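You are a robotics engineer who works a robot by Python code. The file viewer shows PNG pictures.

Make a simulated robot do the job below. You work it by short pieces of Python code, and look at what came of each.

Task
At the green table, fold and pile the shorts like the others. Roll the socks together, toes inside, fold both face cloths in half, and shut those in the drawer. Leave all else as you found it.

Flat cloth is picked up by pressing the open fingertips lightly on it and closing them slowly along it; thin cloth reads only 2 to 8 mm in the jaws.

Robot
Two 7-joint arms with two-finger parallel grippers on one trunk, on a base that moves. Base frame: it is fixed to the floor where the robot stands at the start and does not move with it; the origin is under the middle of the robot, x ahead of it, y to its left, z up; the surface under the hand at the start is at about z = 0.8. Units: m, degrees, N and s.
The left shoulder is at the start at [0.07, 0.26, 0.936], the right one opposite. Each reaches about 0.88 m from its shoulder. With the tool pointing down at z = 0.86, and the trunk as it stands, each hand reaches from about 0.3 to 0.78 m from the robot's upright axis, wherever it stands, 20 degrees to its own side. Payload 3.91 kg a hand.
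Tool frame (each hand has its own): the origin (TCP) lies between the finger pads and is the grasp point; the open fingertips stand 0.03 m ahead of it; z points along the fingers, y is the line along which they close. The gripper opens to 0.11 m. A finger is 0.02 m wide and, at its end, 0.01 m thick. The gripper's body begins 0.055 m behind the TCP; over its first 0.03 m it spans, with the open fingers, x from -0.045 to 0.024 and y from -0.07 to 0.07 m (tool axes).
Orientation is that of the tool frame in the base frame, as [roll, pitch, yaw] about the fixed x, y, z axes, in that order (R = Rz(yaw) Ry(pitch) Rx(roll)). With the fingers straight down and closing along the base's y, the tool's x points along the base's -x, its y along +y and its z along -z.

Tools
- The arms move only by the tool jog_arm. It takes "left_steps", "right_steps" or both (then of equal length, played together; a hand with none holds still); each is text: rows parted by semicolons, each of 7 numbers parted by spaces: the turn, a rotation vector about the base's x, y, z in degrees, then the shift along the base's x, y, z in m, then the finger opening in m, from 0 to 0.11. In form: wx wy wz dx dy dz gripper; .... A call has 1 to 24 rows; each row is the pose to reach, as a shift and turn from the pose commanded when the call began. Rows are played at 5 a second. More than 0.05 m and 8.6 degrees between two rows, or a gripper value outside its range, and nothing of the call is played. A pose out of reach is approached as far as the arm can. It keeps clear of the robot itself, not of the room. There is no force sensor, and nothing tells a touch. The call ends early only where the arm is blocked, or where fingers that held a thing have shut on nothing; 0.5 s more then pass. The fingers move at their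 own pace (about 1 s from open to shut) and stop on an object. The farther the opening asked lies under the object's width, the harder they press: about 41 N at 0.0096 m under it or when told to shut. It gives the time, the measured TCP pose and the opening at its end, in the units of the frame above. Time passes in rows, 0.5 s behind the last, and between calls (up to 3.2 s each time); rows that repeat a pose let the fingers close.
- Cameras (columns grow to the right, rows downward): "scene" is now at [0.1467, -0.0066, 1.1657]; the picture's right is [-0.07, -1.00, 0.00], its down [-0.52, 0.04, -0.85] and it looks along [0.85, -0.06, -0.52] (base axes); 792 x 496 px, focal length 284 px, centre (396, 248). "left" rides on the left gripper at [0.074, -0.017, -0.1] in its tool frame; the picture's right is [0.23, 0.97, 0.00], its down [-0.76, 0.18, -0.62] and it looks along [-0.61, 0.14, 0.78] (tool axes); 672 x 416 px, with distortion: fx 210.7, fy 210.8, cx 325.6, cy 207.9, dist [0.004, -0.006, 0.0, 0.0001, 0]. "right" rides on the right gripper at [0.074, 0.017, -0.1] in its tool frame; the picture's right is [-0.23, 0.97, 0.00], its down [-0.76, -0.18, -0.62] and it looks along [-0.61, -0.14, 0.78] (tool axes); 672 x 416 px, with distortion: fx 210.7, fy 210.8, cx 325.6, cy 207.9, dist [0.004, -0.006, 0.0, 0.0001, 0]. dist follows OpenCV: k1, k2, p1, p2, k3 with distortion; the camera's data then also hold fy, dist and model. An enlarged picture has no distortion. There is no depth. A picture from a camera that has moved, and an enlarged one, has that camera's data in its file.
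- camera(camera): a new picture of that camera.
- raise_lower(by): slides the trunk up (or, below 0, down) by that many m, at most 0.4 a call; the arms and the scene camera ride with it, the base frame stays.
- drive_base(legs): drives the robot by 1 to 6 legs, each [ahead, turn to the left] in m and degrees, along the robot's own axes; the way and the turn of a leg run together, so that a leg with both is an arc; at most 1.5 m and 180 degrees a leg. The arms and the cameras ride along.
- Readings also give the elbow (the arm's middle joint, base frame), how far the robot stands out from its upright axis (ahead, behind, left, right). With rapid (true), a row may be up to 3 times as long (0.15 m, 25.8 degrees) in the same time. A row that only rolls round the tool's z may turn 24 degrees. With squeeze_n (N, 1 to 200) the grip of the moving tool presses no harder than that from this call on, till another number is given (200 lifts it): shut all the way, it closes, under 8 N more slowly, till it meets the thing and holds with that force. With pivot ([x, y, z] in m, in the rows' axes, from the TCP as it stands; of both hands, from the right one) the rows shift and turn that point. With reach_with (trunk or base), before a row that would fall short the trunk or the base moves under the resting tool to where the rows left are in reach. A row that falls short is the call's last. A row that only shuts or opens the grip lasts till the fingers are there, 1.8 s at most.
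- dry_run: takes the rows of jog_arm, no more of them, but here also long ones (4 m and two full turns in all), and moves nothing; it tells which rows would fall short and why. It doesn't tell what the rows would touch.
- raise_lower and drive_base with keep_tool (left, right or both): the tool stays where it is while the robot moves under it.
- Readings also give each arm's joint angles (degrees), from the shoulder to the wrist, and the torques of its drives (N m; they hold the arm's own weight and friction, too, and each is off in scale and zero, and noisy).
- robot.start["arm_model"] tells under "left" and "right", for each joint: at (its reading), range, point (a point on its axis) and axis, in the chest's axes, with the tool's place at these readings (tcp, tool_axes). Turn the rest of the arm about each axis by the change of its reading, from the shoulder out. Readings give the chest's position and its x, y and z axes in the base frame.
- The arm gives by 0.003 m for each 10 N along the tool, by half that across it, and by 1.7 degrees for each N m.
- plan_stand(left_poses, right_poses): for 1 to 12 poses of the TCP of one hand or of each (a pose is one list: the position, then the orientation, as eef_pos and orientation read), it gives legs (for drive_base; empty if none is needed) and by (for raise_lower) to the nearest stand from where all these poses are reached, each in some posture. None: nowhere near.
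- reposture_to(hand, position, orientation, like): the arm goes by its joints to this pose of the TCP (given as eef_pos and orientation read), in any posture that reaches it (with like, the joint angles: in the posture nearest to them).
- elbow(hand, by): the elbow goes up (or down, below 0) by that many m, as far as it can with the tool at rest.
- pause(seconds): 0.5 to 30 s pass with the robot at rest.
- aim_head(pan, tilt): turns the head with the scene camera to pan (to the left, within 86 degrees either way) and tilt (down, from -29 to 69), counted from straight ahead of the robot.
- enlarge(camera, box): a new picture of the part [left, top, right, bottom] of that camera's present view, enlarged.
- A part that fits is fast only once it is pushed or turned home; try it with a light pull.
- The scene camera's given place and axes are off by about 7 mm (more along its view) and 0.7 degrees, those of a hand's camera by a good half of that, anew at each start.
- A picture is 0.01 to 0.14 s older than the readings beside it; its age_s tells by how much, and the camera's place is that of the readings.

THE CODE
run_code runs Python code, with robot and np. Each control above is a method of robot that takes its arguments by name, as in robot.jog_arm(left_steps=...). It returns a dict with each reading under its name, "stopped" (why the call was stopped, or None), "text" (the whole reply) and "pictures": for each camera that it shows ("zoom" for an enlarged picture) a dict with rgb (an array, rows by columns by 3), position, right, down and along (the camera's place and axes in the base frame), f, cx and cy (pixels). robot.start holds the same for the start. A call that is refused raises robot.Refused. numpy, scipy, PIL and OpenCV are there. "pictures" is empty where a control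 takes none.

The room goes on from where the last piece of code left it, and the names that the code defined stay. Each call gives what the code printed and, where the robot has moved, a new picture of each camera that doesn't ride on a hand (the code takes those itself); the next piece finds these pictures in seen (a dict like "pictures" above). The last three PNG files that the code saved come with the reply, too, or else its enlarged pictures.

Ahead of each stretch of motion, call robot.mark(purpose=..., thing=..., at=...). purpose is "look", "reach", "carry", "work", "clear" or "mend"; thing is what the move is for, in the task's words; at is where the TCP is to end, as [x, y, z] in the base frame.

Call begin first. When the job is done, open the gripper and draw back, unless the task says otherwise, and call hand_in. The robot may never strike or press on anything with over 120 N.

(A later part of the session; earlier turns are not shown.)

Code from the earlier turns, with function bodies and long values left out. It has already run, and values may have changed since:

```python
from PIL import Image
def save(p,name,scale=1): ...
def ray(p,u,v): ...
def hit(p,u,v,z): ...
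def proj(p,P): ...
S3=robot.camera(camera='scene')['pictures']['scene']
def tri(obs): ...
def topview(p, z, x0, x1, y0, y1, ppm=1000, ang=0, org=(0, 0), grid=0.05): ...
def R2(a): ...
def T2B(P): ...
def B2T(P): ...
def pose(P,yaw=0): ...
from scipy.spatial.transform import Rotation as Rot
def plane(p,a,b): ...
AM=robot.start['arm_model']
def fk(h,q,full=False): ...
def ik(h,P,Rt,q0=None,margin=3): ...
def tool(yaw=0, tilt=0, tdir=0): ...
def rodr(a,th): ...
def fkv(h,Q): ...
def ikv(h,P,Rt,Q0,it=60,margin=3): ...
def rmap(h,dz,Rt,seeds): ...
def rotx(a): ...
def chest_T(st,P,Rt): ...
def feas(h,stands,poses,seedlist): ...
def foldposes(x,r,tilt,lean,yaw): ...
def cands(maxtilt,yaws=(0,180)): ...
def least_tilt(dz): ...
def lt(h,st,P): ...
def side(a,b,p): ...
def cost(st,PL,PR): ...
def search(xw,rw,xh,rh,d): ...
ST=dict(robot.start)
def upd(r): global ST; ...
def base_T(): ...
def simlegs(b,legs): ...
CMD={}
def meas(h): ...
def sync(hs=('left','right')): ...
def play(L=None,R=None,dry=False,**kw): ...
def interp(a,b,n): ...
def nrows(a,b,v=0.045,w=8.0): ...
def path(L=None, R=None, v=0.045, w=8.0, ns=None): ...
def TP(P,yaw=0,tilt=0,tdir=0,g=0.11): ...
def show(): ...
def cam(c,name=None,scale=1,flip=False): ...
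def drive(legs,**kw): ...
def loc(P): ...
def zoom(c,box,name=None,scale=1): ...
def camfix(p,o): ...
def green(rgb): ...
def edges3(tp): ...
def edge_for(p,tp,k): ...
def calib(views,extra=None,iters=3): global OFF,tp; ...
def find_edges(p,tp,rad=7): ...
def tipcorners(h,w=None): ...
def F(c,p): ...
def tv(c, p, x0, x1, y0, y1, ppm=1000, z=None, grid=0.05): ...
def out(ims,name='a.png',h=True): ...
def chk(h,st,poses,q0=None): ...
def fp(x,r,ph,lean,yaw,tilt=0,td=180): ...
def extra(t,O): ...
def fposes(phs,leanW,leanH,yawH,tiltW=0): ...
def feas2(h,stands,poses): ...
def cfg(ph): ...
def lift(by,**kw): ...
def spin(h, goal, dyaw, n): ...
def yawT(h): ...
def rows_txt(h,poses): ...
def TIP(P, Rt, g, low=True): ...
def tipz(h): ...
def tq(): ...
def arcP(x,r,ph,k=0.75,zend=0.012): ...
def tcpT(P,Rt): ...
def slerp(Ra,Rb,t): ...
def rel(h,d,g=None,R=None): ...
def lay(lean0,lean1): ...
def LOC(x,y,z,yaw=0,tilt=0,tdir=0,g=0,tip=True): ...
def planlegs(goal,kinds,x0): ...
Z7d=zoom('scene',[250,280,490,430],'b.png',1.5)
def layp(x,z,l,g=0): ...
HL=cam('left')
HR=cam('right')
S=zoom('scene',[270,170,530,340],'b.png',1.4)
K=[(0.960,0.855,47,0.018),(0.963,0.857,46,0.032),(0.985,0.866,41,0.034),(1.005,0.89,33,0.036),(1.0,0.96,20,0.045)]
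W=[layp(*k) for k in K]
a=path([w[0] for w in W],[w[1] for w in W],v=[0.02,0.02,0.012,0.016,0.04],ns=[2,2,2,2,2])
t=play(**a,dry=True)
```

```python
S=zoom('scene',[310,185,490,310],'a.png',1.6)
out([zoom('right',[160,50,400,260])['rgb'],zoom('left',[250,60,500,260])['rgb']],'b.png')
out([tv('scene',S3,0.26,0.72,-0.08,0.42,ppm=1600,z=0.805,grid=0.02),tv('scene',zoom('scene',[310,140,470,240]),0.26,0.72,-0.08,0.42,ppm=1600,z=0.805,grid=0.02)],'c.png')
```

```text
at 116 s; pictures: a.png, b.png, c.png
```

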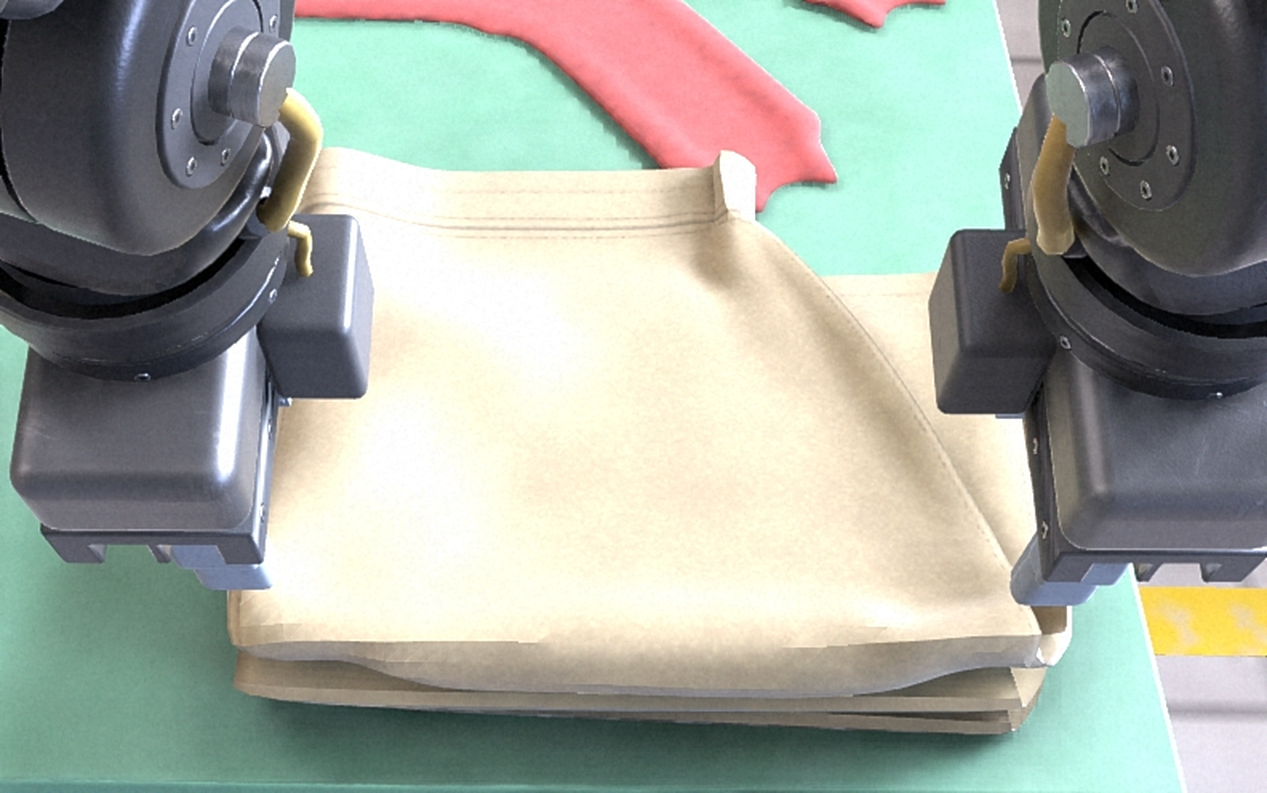

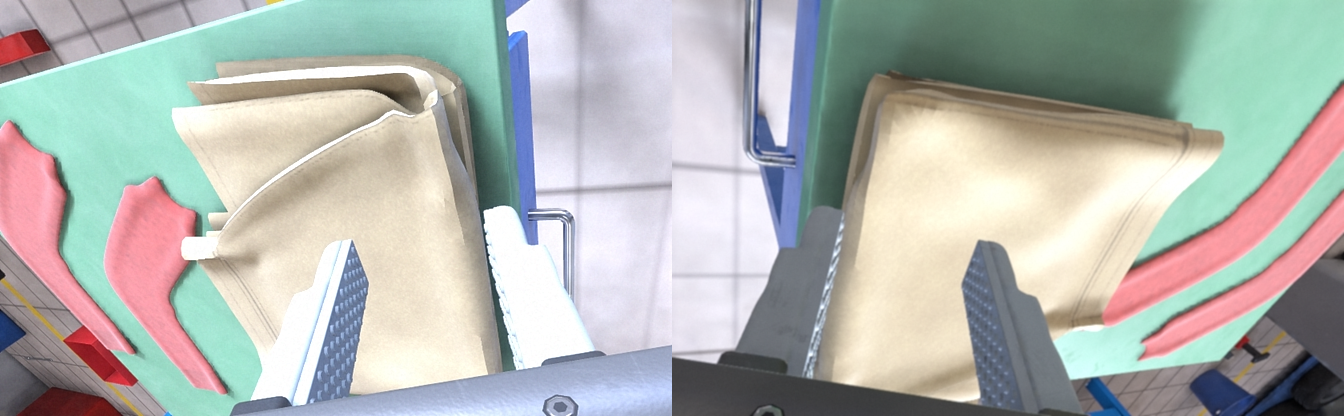

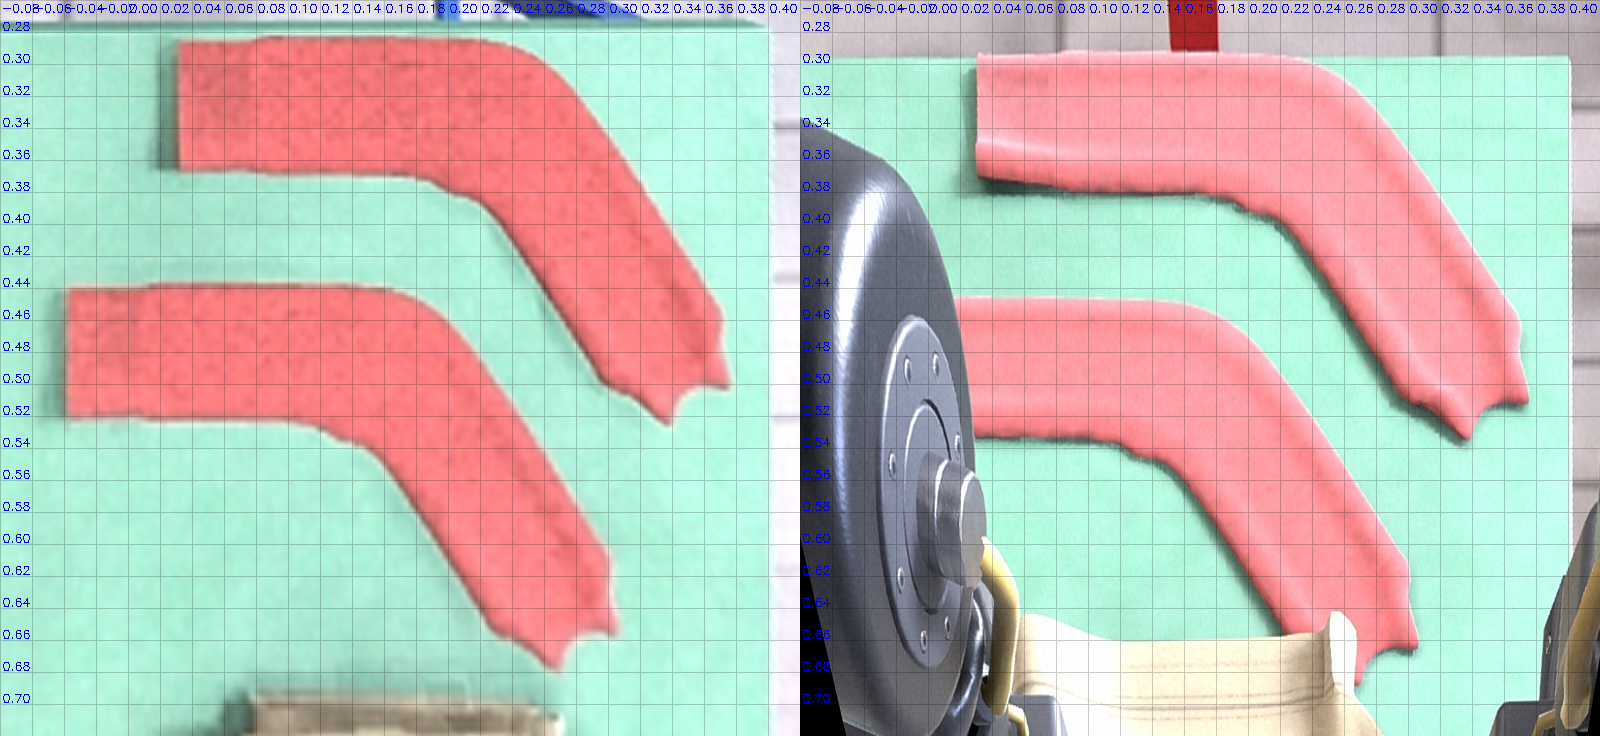

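```python
goal=[1.155,0.06,176]
st=(*goal,1.134)
for tl in (25,30,35,40): print(tl,feas('left',[st],[tcpT([0.332,0.07,0.803],tool(0,tl,180)),tcpT([0.486,0.0,0.803],tool(0,tl,180))],[ST['left_joint angles']]).round(3),
   feas('right',[st],[tcpT([0.468,0.324,0.803],tool(-54,tl-20,126)),tcpT([0.622,0.254,0.803],tool(-54,tl-20,126))],[ST['right_joint angles']]).round(3))
legs=planlegs(goal,[(1,1),(1,0),(1,1)],np.array([0.05,35,0.24,0.06,-40]));print(legs,simlegs(base_T(),legs))
robot.mark(purpose='reach',thing='socks',at=list(T2B([0.47,0.325,0.9])))
drive(legs);show()
```

```text
25 [[0.047 0.   ]] [[0. 0.]]
30 [[0.031 0.   ]] [[0. 0.]]
35 [[0.012 0.   ]] [[0. 0.]]
40 [[0. 0.]] [[0. 0.]]
[[0.0657, 32.0], [0.2226, 0.0], [0.0806, -36.9]] [array([1.419e+00, 2.010e-01, 2.129e+02]), array([1.232e+00, 8.000e-02, 2.129e+02]), array([1.155e+00, 6.000e-02, 1.760e+02])]
left T [ 0.6776 -0.0132  0.9884] err mm [0. 0. 0.] w 0.0447 q [127.7, 12.3, -116.3, 125.5, -61.9, 1.8, 109.7]
right T [0.699  0.2111 0.9891] err mm [0. 0. 0.] w 0.0451 q [127.6, 13.8, -115.8, 127.3, -62.9, 1.4, 109.9]
base [1.157e+00 5.900e-02 1.759e+02] chest z 1.1342
at 121 s; pictures: scene
```

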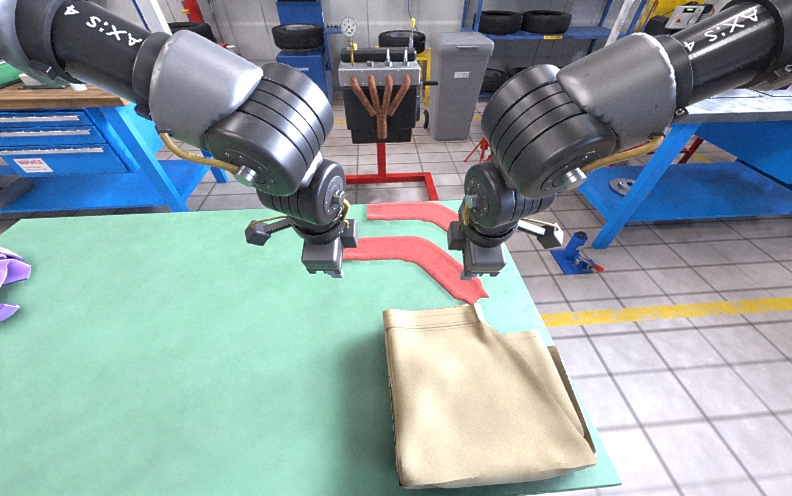

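```python
RL=tool(0,37,180);RR=tool(-54,10,126);G=0.045
pL=np.array([0.338,0.07]);pR=np.array([0.468,0.324])
gL=TIP([pL[0]+0.02,pL[1],0.85],RL,G);gR=TIP([*pR,0.85],RR,G)
mL=interp(CMD['left'],gL,2)[0];mR=interp(CMD['right'],gR,2)[0];mL[0][2]+=0.025;mR[0][2]+=0.025
a=path([mL,gL],[mR,gR]);t=play(a['L']+[TIP([*pL,0.801],RL,G)],a['R']+[TIP([*pR,0.801],RR,G)],dry=True);print(t)
assert 'fall short:' not in t
robot.mark(purpose='reach',thing='far sock: cuff and toe',at=list(TIP([*pR,0.803],RR,G)[0]))
play(**a);show()
HL=cam('left');HR=cam('right');out([HL['rgb'],HR['rgb']],'a.png')
out([tv('left',HL,0.26,0.56,-0.08,0.2,ppm=2000,z=0.807,grid=0.02),tv('right',HR,0.40,0.70,0.14,0.42,ppm=2000,z=0.807,grid=0.02)],'b.png')
```

```text
every row is in reach
left T [0.3754 0.0703 0.8801] err mm [-0.6  0.4  0.1] w 0.0447 q [95.1, -9.1, -122.8, 40.8, -51.6, -4.0, -28.3]
right T [0.4709 0.3202 0.8813] err mm [-0.1  0.4  0. ] w 0.0451 q [101.8, 2.4, -132.6, 46.9, -66.5, 26.7, 7.5]
base [1.157e+00 5.900e-02 1.759e+02] chest z 1.1337
Traceback (most recent call last):
  File "code51", line 11, in <module>
    out([tv('left',HL,0.26,0.56,-0.08,0.2,ppm=2000,z=0.807,grid=0.02),tv('right',HR,0.40,0.70,0.14,0.42,ppm=2000,z=0.807,grid=0.02)],'b.png')
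    ~~~^^^^^^^^^^^^^^^^^^^^^^^^^^^^^^^^^^^^^^^^^^^^^^^^^^^^^^^^^^^^^^^^^^^^^^^^^^^^^^^^^^^^^^^^^^^^^^^^^^^^^^^^^^^^^^^^^^^^^^^^^^^^^^^^^^^^^^
  File "code25", line 23, in out
    Image.fromarray(np.hstack(ims) if h else np.vstack(ims)).save(name)
                    ~~~~~~~~~^^^^^
ValueError: all the input array dimensions except for the concatenation axis must match exactly, but along dimension 0, the array at index 0 has size 600 and the array at index 1 has size 599
at 125 s; pictures: scene, a.png
```

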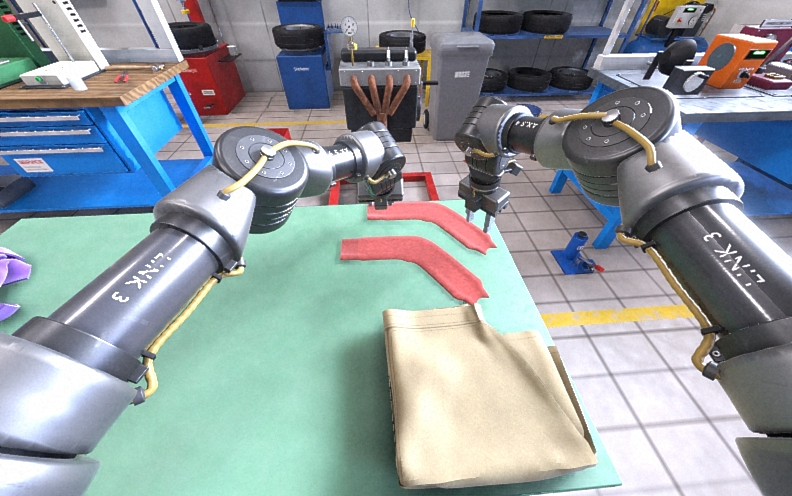

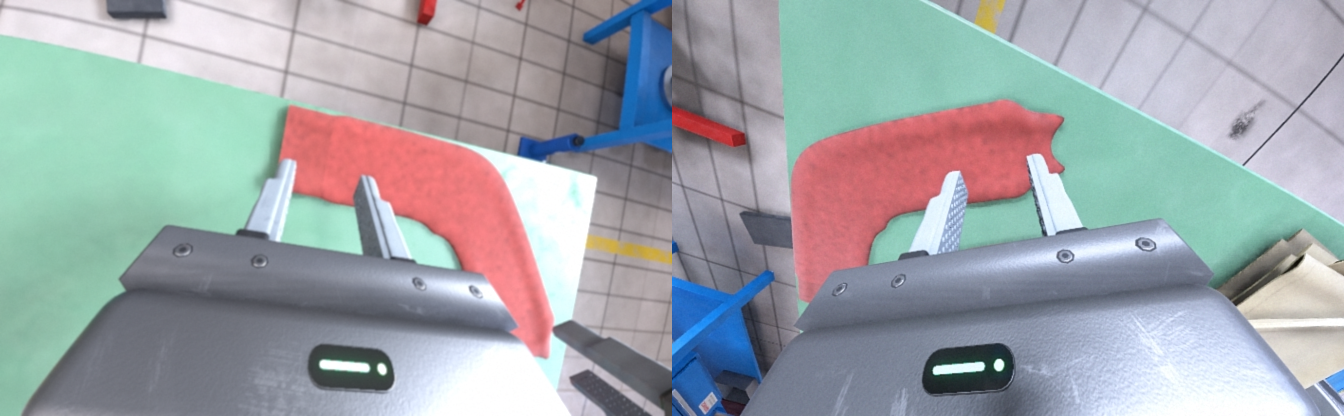

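```python
def out(ims,name='a.png',h=True):
    ims=ims if isinstance(ims,list) else [ims];ax=0 if h else 1;m=max(i.shape[ax] for i in ims)
    ims=[np.pad(i,[(0,m-i.shape[0]) if h else (0,0),(0,0) if h else (0,m-i.shape[1]),(0,0)]) for i in ims]
    Image.fromarray(np.hstack(ims) if h else np.vstack(ims)).save(name)
out([tv('left',HL,0.26,0.56,-0.08,0.2,ppm=2000,z=0.807,grid=0.02),tv('right',HR,0.40,0.70,0.14,0.42,ppm=2000,z=0.807,grid=0.02)],'b.png')
def dzm(h): return meas(h)[0][2]-CMD[h][0][2]
def press(hs,want=0.002,maxit=3):
    # small extra steps down until each hand gives by about `want`
    for it in range(maxit):
        d={h:(0.0025 if dzm(h)<0.0009 else 0) for h in hs}
        if not any(d.values()): break
        play(**{('L' if h=='left' else 'R'):[rel(h,[0,0,-d[h]])] for h in hs})
def closing(hs,step=0.006,shift=None):
    n=max(int(np.ceil((CMD[h][2]-0.018)/step)) for h in hs);a={}
    for h in hs:
        g0=CMD[h][2];gs=list(np.linspace(g0,0.018,n+1)[1:])+[0,0,0];s=np.zeros(3) if shift is None else np.array(shift[h])
        a['L' if h=='left' else 'R']=[rel(h,s*(g0-g)/g0,g) for g in gs]
    play(**a)
def hz(): return np.hstack([zoom('left',[150,50,510,273])['rgb'],zoom('right',[150,50,510,273])['rgb']])
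play(**path([TIP([*pL,z],RL,G) for z in (0.818,0.803)],[TIP([*pR,z],RR,G) for z in (0.818,0.803)],v=[0.025,0.008]));tq()
press(['left','right']);tq()
robot.mark(purpose='work',thing='far sock: pinch cuff and toe',at=list(CMD['right'][0]))
closing(['left','right']);show();tq();out(hz(),'a.png')
```

```text
left tipz 0.803 dz mm 0.0 tq [28.93, -0.88, 0.26, -6.39, 0.68, -0.48, -0.2]
    right tipz 0.8029 dz mm -0.1 tq [22.66, 0.65, 2.53, -3.86, -0.24, 0.07, -0.1]
    left tipz 0.8022 dz mm 1.7 tq [26.62, -0.2, 0.99, -5.47, 0.53, -0.29, -0.14]
    right tipz 0.8024 dz mm 1.9 tq [20.93, 0.43, 2.32, -3.46, -0.18, 0.18, -0.1]
left T [0.3571 0.0715 0.8321] err mm [1.3 1.3 1.6] w 0.0037 q [84.8, -17.4, -130.9, 16.2, -46.1, 6.5, -34.8]
right T [0.4713 0.3189 0.8338] err mm [ 0.1 -0.9  2. ] w 0.0032 q [95.9, 2.3, -129.9, 43.3, -65.5, 22.3, 5.8]
base [1.157e+00 5.900e-02 1.759e+02] chest z 1.1344
    left tipz 0.8021 dz mm 1.6 tq [26.54, 0.69, 0.77, -4.28, 0.32, -0.51, -0.12]
    right tipz 0.8024 dz mm 2.0 tq [22.34, 2.12, 2.68, -3.11, -0.5, 0.12, -0.06]
at 140 s; pictures: scene, b.png, a.png
```

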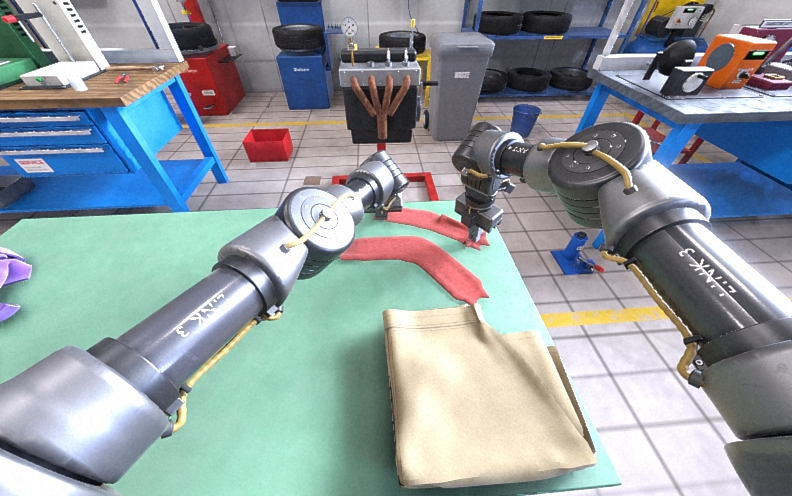

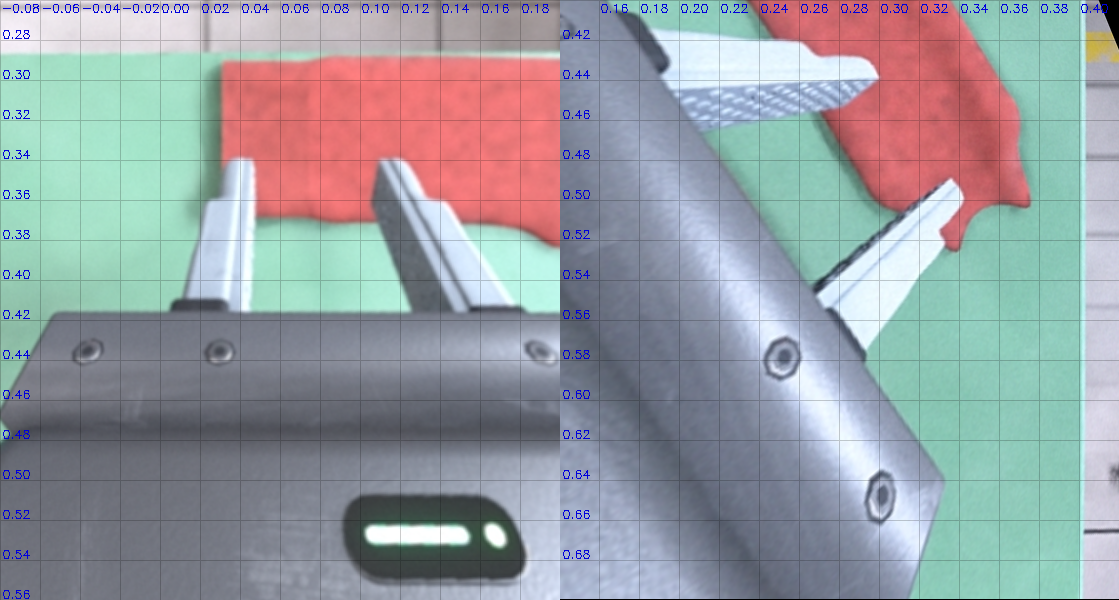

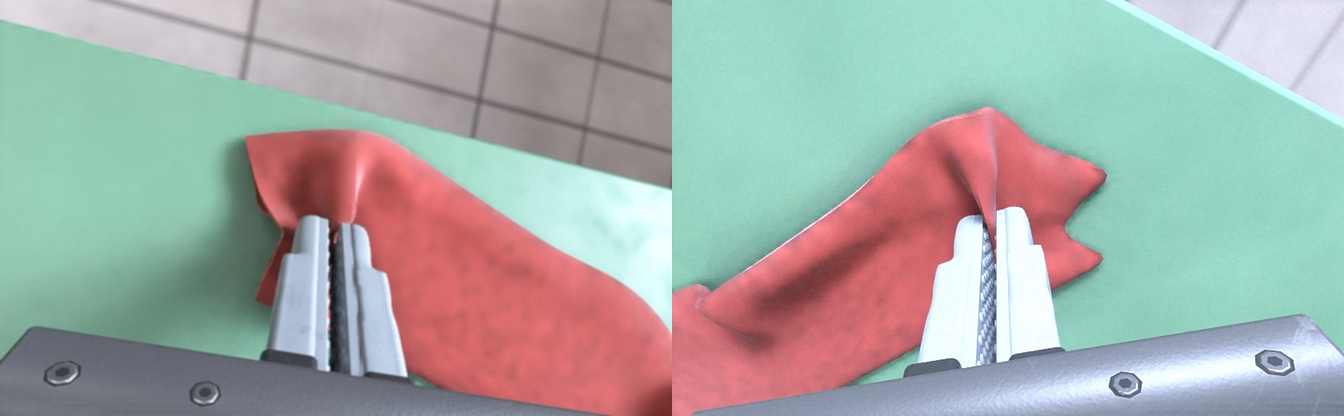

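```python
dT=np.array([0.81,0.585]);qL=pL+[0.154,-0.07]+[0,0.02];qR=pR+[0.154,-0.07]-0.02*dT;nn=np.array([0.89,-0.456])
def sp(back,z): return TIP([*(qL-back*nn),z],RL,0),TIP([*(qR-back*nn),z],RR,0)
W=[sp(0.16,0.84),sp(0.14,0.90),sp(0.115,0.935),sp(0.10,0.915),sp(0.065,0.875),sp(0.03,0.84),sp(0.0,0.815)]
a=path([w[0] for w in W],[w[1] for w in W],v=0.02);t=play(**a,dry=True);print(t)
assert 'fall short:' not in t
robot.mark(purpose='carry',thing='far sock onto the other sock',at=list(W[-1][1][0]))
play(**a);show()
HL=cam('left');HR=cam('right');out([HL['rgb'],HR['rgb']],'a.png');S=zoom('scene',[310,190,530,330],'b.png',1.4)
```

```text
every row is in reach
left T [0.5104 0.0198 0.8445] err mm [ 0.3 -0.2 -0.5] w 0.0034 q [92.0, 10.1, -107.3, 89.5, -68.3, -34.7, -7.7]
right T [0.6083 0.2385 0.8466] err mm [-0.5  0.5  0.3] w 0.0032 q [102.9, 10.1, -118.6, 92.1, -69.7, 4.1, 40.6]
base [1.157e+00 5.900e-02 1.759e+02] chest z 1.135
at 144 s; pictures: scene, a.png, b.png
```

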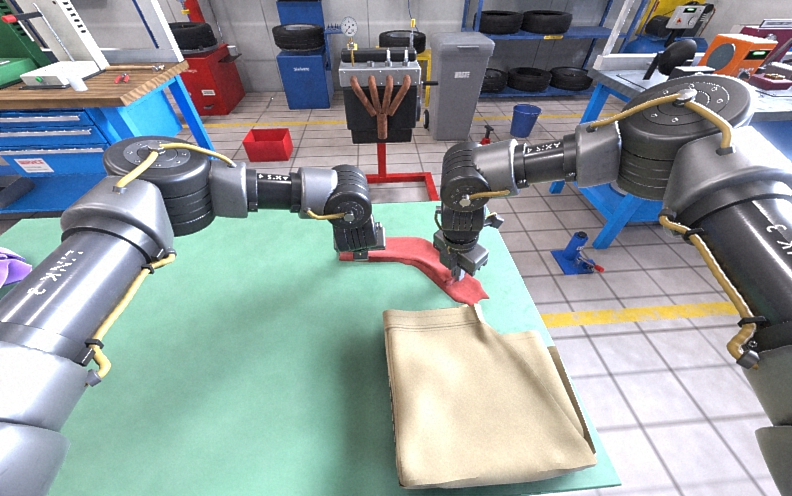

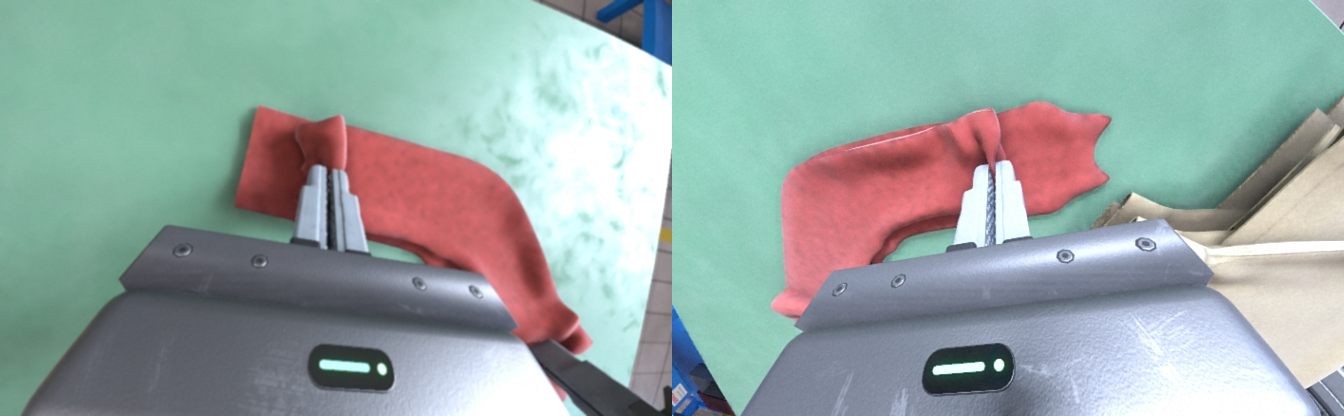

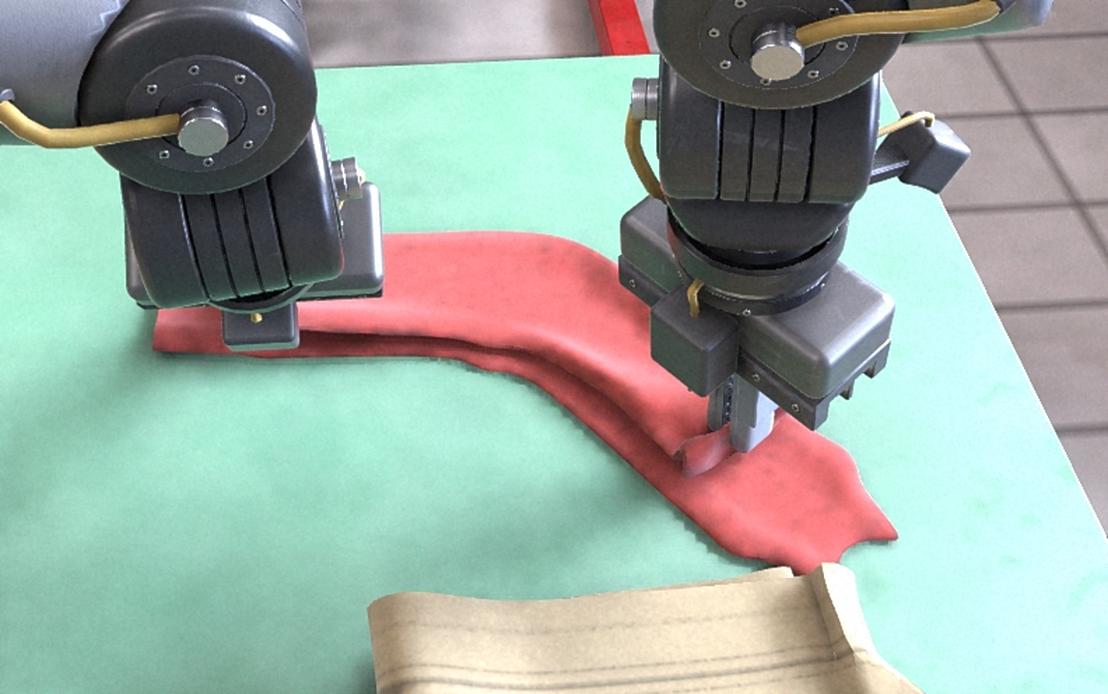

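```python
out([zoom('left',[220,80,420,230])['rgb'],zoom('right',[220,80,460,230])['rgb']],'a.png');zoom('scene',[420,255,500,305],'b.png')
```

```text
at 144 s; pictures: a.png, b.png
```

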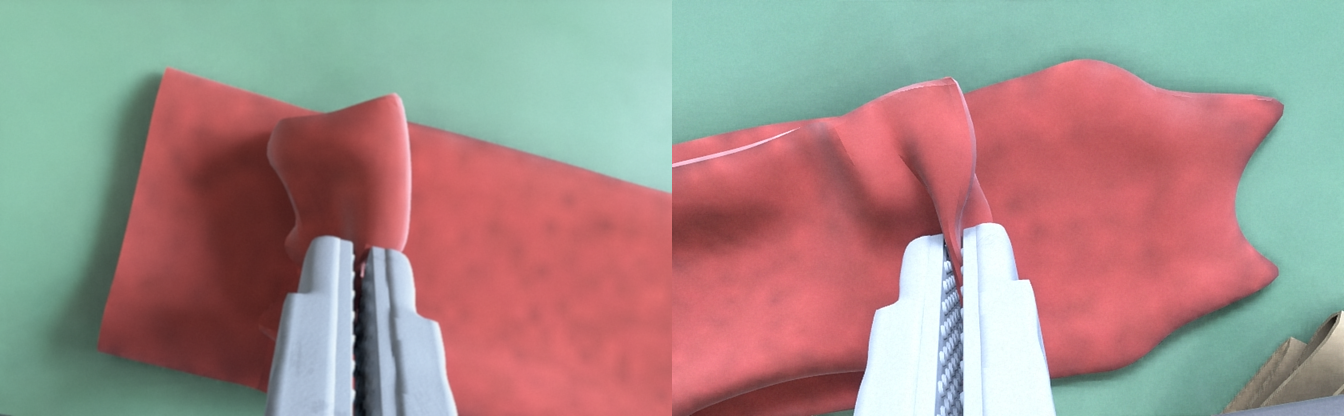

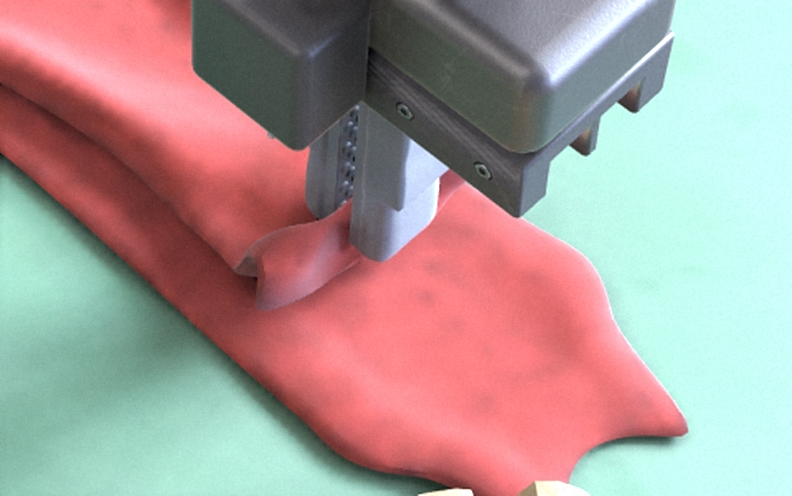

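```python
def leanR(R,a,hd): return Rot.from_rotvec(R2(hd)@np.array([0,-1.,0])*np.radians(a)).as_matrix()@R
for an in (45,38,30,22):
    W=[TIP([*(qR+0.004*dT),0.852],leanR(RR,an*.5,36),0,False),TIP([*(qR+0.022*dT),0.848],leanR(RR,an,36),0,False),TIP([*(qR+0.014*dT),0.826],leanR(RR,an,36),0,False),TIP([*(qR+0.002*dT),0.812],leanR(RR,an*.5,36),0,False)]
    a=path(R=W,v=0.015);t=play(**a,dry=True);print(an,t)
    if 'fall short:' not in t: break
assert 'fall short:' not in t
robot.mark(purpose='mend',thing='tucked toe of the upper sock',at=list(W[-1][0]))
play(**path(R=W[:2],v=0.015))
a1=zoom('right',[220,80,460,230])['rgb'];zoom('scene',[400,230,520,305],'b.png');out(a1,'a.png')
```

```text
45 right hand would fall short: row 5, 6, 7, 8, 9, 10 (row 5: joint 3, 5 at its end (1 is at the shoulder); short by 0.004 m and 8.0 degrees; another posture of the arm reaches the last pose; with reach_with the robot looks for a place from which the rows are in reach)
38 right hand would fall short: row 6, 7, 8, 9 (row 6: joint 3, 5 at its end (1 is at the shoulder); short by 0.003 m and 8.0 degrees; another posture of the arm reaches the last pose; with reach_with the robot looks for a place from which the rows are in reach)
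30 every row is in reach
at 146 s; pictures: scene, b.png, a.png
```

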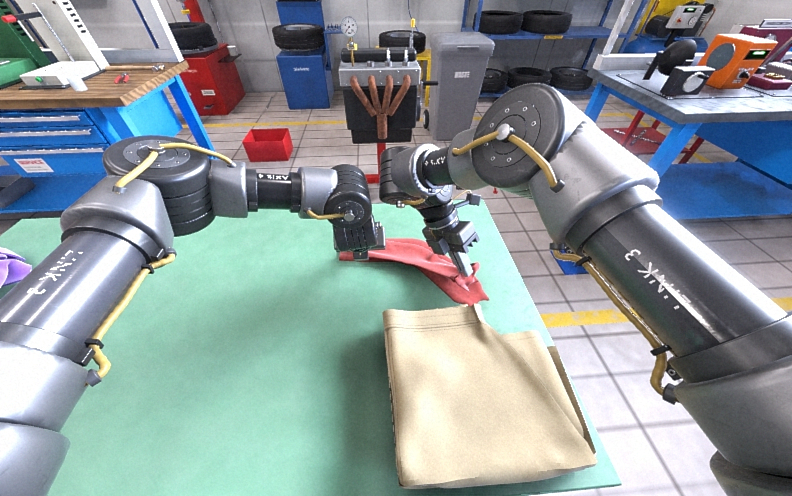

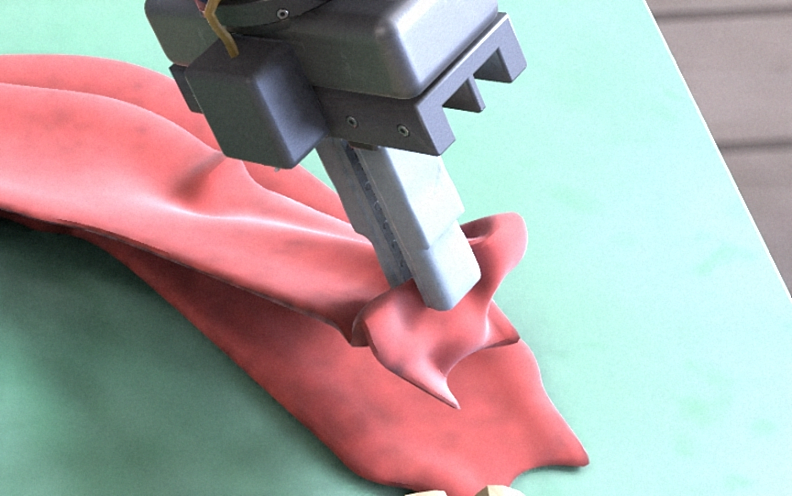

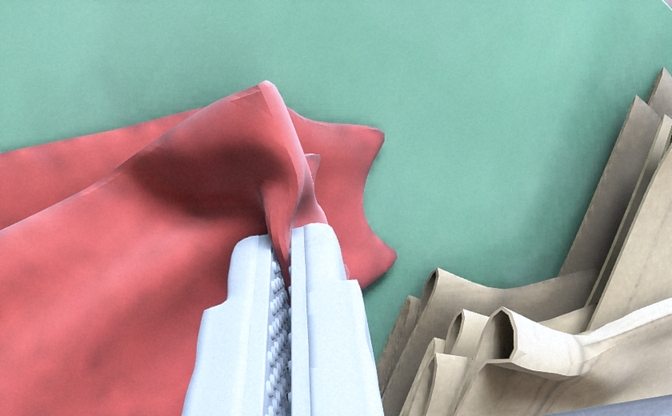

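```python
robot.mark(purpose='carry',thing='far sock onto the other sock',at=list(TIP([*qR,0.806],RR,0)[0]))
WR=[W[2],W[3],TIP([*(qR-0.002*dT),0.806],RR,0)]
WL=[TIP([*qL,z],RL,0) for z in (0.813,0.81,0.806)]
a=path(WL,WR,v=0.012)
for g in (0.016,0.026,0.036,0.046,0.046):
    a['L'].append(TIP([qL[0],qL[1]-g/2*0.9,0.8055],RL,g));a['R'].append(TIP([*(qR+g/2*0.9*dT),0.8055],RR,g))
play(**a);show();tq()
out([zoom('left',[200,70,500,250])['rgb'],zoom('right',[130,70,460,250])['rgb']],'a.png');zoom('scene',[310,190,530,330],'b.png',1.4)
```

```text
left T [ 5.098e-01 -2.000e-04  8.356e-01] err mm [-0.2  0.6  0.1] w 0.0461 q [92.2, 12.8, -109.0, 91.6, -66.0, -35.3, -8.6]
right T [0.6251 0.2502 0.8369] err mm [-0.6  0.1  0.1] w 0.0461 q [104.9, 11.1, -123.1, 97.5, -65.4, 3.4, 43.9]
base [1.157e+00 5.900e-02 1.759e+02] chest z 1.1332
    left tipz 0.8055 dz mm 0.1 tq [25.38, 0.53, 6.56, -1.66, 0.24, -0.56, -0.08]
    right tipz 0.8056 dz mm 0.1 tq [19.07, 0.97, 5.09, -1.68, -0.62, 0.31, -0.11]
at 149 s; pictures: scene, a.png, b.png
```

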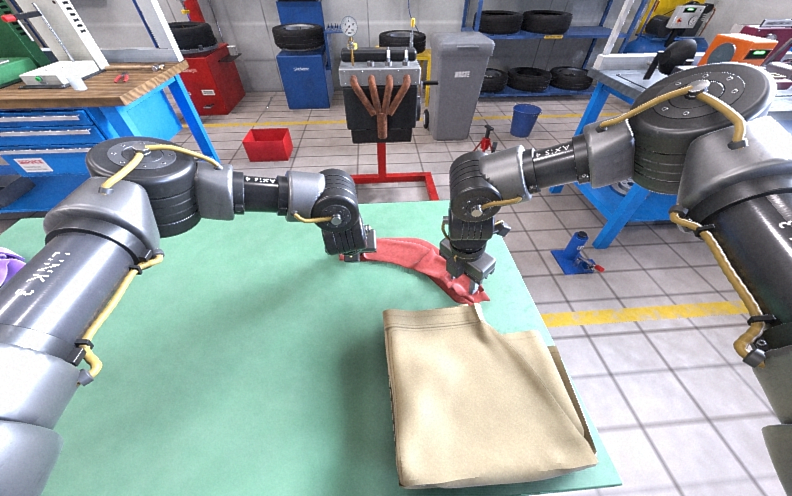

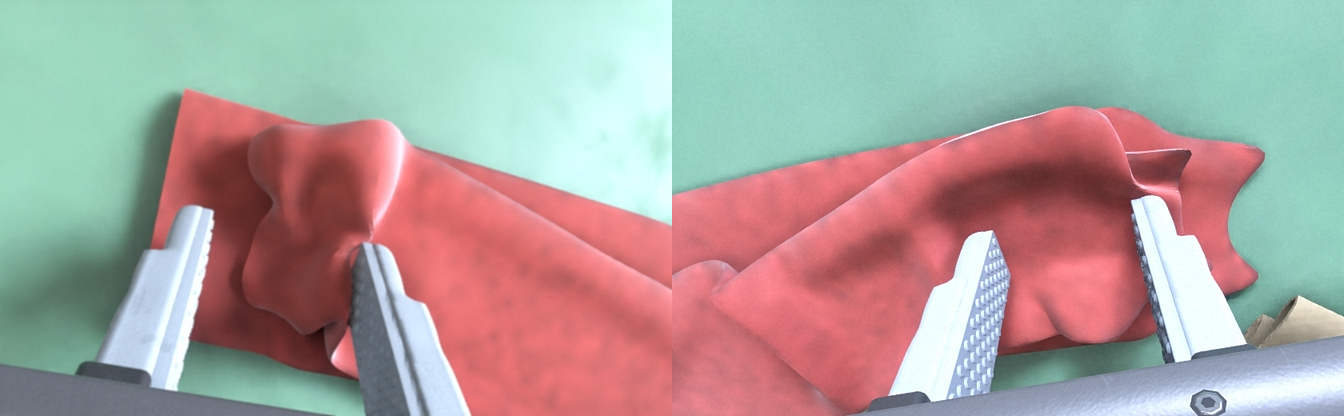

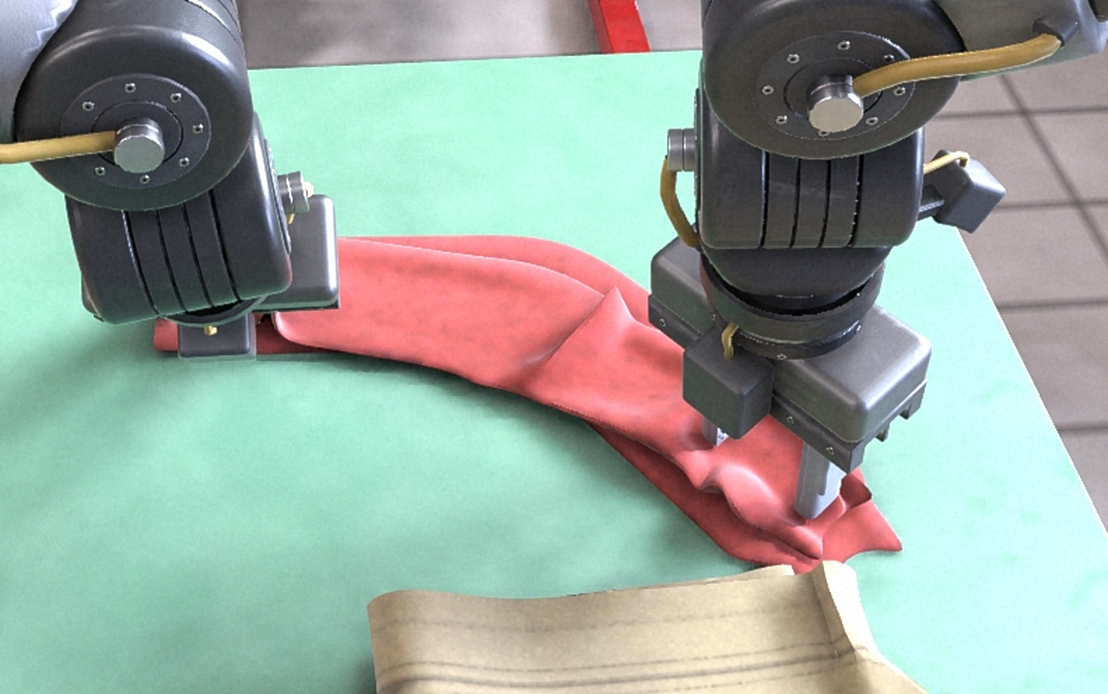

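```python
def roty(a): return Rot.from_euler('y',a,degrees=True).as_matrix()
def Sori(roll):  # left tool pointing to local -y; roll 0: tool x up; roll about tool z
    z=np.array([0,-1.,0]);x=np.array([0,0,1.]);return roty(-roll)@np.stack([x,np.cross(z,x),z],1)
def Hori(roll):
    z=np.array([0,1.,0]);x=np.array([0,0,1.]);return roty(roll)@np.stack([x,np.cross(z,x),z],1)
rng=np.random.default_rng(0)
def sols(h,P,Rt,n=300):
    rg=np.array(AM[h]['range']);Q0=rng.uniform(rg[:,0],rg[:,1],(n,7))
    Q,e,a=ikv(h,np.tile(P,(n,1)),np.tile(Rt,(n,1,1)),Q0,it=50);Q=Q[(e<0.001)&(a<0.5)]
    return Q[np.argsort(Q[:,0])]
for dz in (0.0,-0.1,-0.2):
  for x in (0.45,0.55):
    Q=sols('left',np.array([x,0.005,dz]),Sori(0));print(dz,x,len(Q))
    for q in Q[np.linspace(0,len(Q)-1,4).astype(int)]: print('    ',q.round(0),'elbow',fk('left',q,True)[2][3].round(2))
```

```text
0.0 0.45 112
     [ 50.   8.  -6. 121. -81.   3. -99.] elbow [ 0.38  0.31 -0.22]
     [ 63.  34. -46. 123. -36.   8. -95.] elbow [ 0.37  0.45 -0.13]
     [ 112.   37. -125.  123.   28.    9.  -86.] elbow [0.37 0.47 0.1 ]
     [ 122.   30. -143.  123.   45.    8.  -84.] elbow [0.37 0.43 0.16]
0.0 0.55 126
     [  57.    7.   -8.   95.  -81.    7. -119.] elbow [ 0.4   0.3  -0.18]
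     [  67.   28.  -46.  100.  -41.   21. -106.] elbow [ 0.39  0.42 -0.11]
     [ 100.   35. -108.  102.   16.   24.  -84.] elbow [0.39 0.46 0.05]
     [ 117.   24. -144.   99.   51.   18.  -71.] elbow [0.4  0.4  0.14]
-0.1 0.45 99
     [  35.    8.   -6.  118.  -81.    4. -117.] elbow [ 0.31  0.31 -0.29]
     [  49.   34.  -48.  120.  -34.   10. -110.] elbow [ 0.33  0.45 -0.2 ]
     [  91.   40. -114.  121.   19.   11. -102.] elbow [ 0.38  0.48 -0.01]
     [ 106.   29. -143.  120.   45.    9.  -97.] elbow [0.4  0.43 0.07]
-0.1 0.55 112
     [  46.    7.   -9.   91.  -81.    7. -133.] elbow [ 0.36  0.3  -0.24]
     [  68.   35.  -72.   99.  -17.   26. -109.] elbow [ 0.38  0.45 -0.11]
     [  98.   30. -129.   98.   36.   23.  -87.] elbow [0.41 0.43 0.03]
     [ 104.   23. -144.   96.   52.   19.  -81.] elbow [0.42 0.39 0.06]
-0.2 0.45 92
     [  25.    8.   -7.  109.  -81.    5. -137.] elbow [ 0.26  0.31 -0.33]
     [  35.   30.  -42.  112.  -41.   14. -128.] elbow [ 0.28  0.43 -0.26]
     [  72.   39. -105.  113.   12.   17. -115.] elbow [ 0.36  0.48 -0.11]
     [  92.   27. -144.  112.   48.   13. -106.] elbow [ 0.42  0.42 -0.01]
-0.2 0.55 106
     [  39.    7.  -10.   82.  -81.    9. -150.] elbow [ 0.33  0.3  -0.27]
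     [  56.   31.  -67.   91.  -23.   30. -123.] elbow [ 0.36  0.43 -0.18]
     [  81.   30. -118.   91.   28.   29.  -99.] elbow [ 0.4   0.43 -0.07]
     [  91.   21. -144.   88.   55.   22.  -87.] elbow [ 0.43  0.38 -0.02]
at 149 s; pictures: none, as the robot has not moved
```

```python
robot.mark(purpose='work',thing='socks: pinch both toes',at=list(CMD['right'][0]))
cR=qR+0.046/2*0.9*dT
gs=[0.046,0.046,0.04,0.034,0.028,0.022,0.017,0,0,0]
Rr=[TIP([*(cR+dT*(0.046-g)*0.15),0.8025],RR,g) for g in gs]
gL=TIP([0.55,-0.06,0.93],tool(0,25,180),0.06)
m=rel('left',[0,0,0.03])
Lr=interp(CMD['left'],m,3)+interp(m,gL,7)
play(Lr,Rr);show();tq()
out([cam('left')['rgb'],zoom('right',[130,70,460,250])['rgb']],'a.png');zoom('scene',[310,190,530,330],'b.png',1.4)
```

```text
left T [ 0.5624 -0.0603  0.962 ] err mm [-0.4 -0.3  0.6] w 0.061 q [113.7, 21.3, -111.8, 107.1, -70.4, -7.6, -1.3]
right T [0.631  0.2538 0.8354] err mm [-0.3 -0.4  1.6] w 0.0051 q [104.6, 11.9, -123.2, 99.1, -65.2, 2.4, 44.5]
base [1.157e+00 5.900e-02 1.759e+02] chest z 1.1352
    left tipz 0.9304 dz mm 0.6 tq [22.77, -1.88, 6.23, -3.05, 0.11, -0.38, -0.17]
    right tipz 0.8041 dz mm 1.6 tq [16.87, 1.5, 4.41, -0.76, -0.64, 0.42, -0.17]
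at 151 s; pictures: scene, a.png, b.png
```

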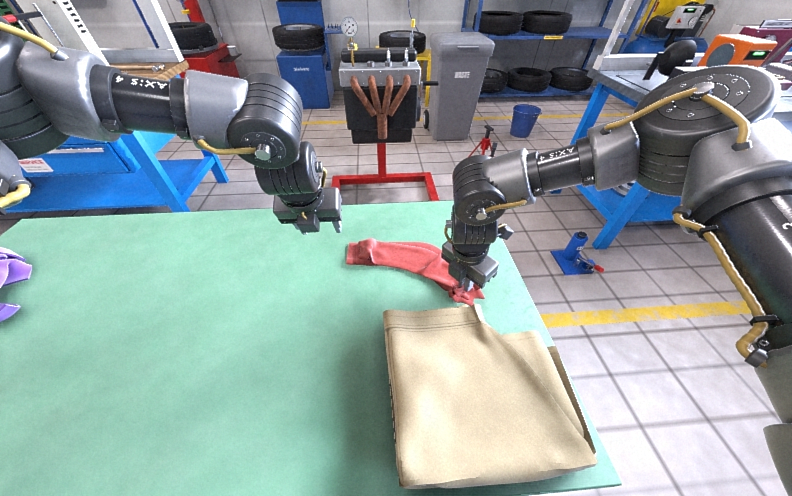

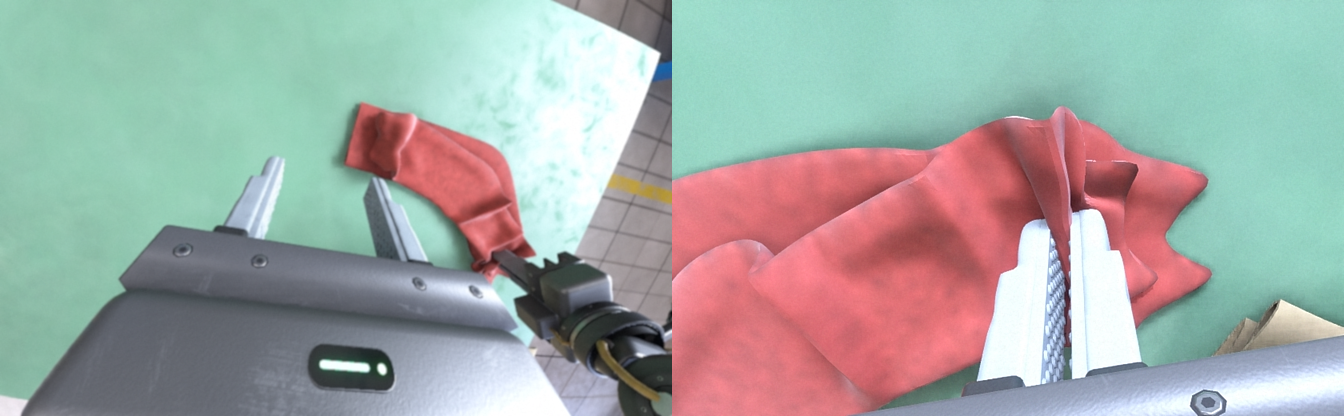

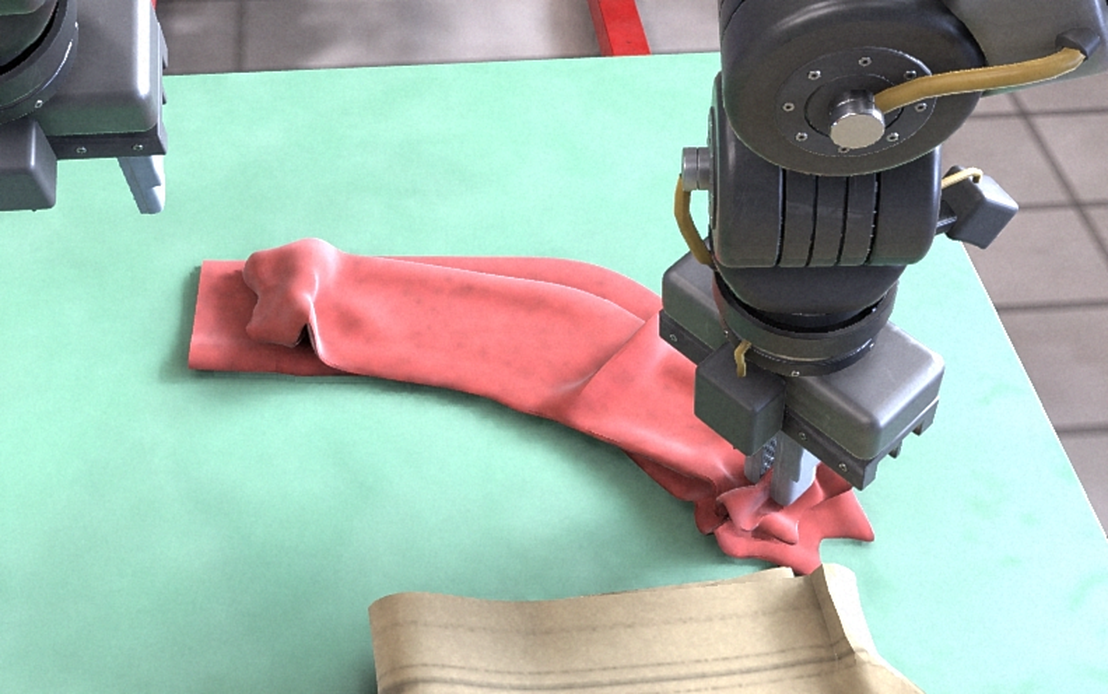

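```python
robot.mark(purpose='carry',thing='socks, to roll them',at=list(LOC(0.55,-0.04,1.1,90)[0]))
g1=TIP([0.622,0.245,0.84],RR,0);g2=TIP([0.60,0.19,0.95],tool(-70),0)
play(**path(R=[g1,g2],v=[0.015,0.03]));show()
zoom('scene',[310,150,530,330],'b.png',1.3);out(cam('left')['rgb'],'a.png')
```

```text
left T [ 0.5628 -0.0601  0.9613] err mm [ 0.1 -0.1 -0.1] w 0.061 q [113.7, 21.3, -111.8, 107.2, -70.5, -7.6, -1.2]
right T [0.5998 0.1896 0.9807] err mm [-0.2 -0.3  0.7] w 0.0049 q [116.7, 6.9, -115.7, 84.8, -70.4, 28.2, 52.3]
base [1.157e+00 5.900e-02 1.759e+02] chest z 1.1344
at 154 s; pictures: scene, b.png, a.png
```

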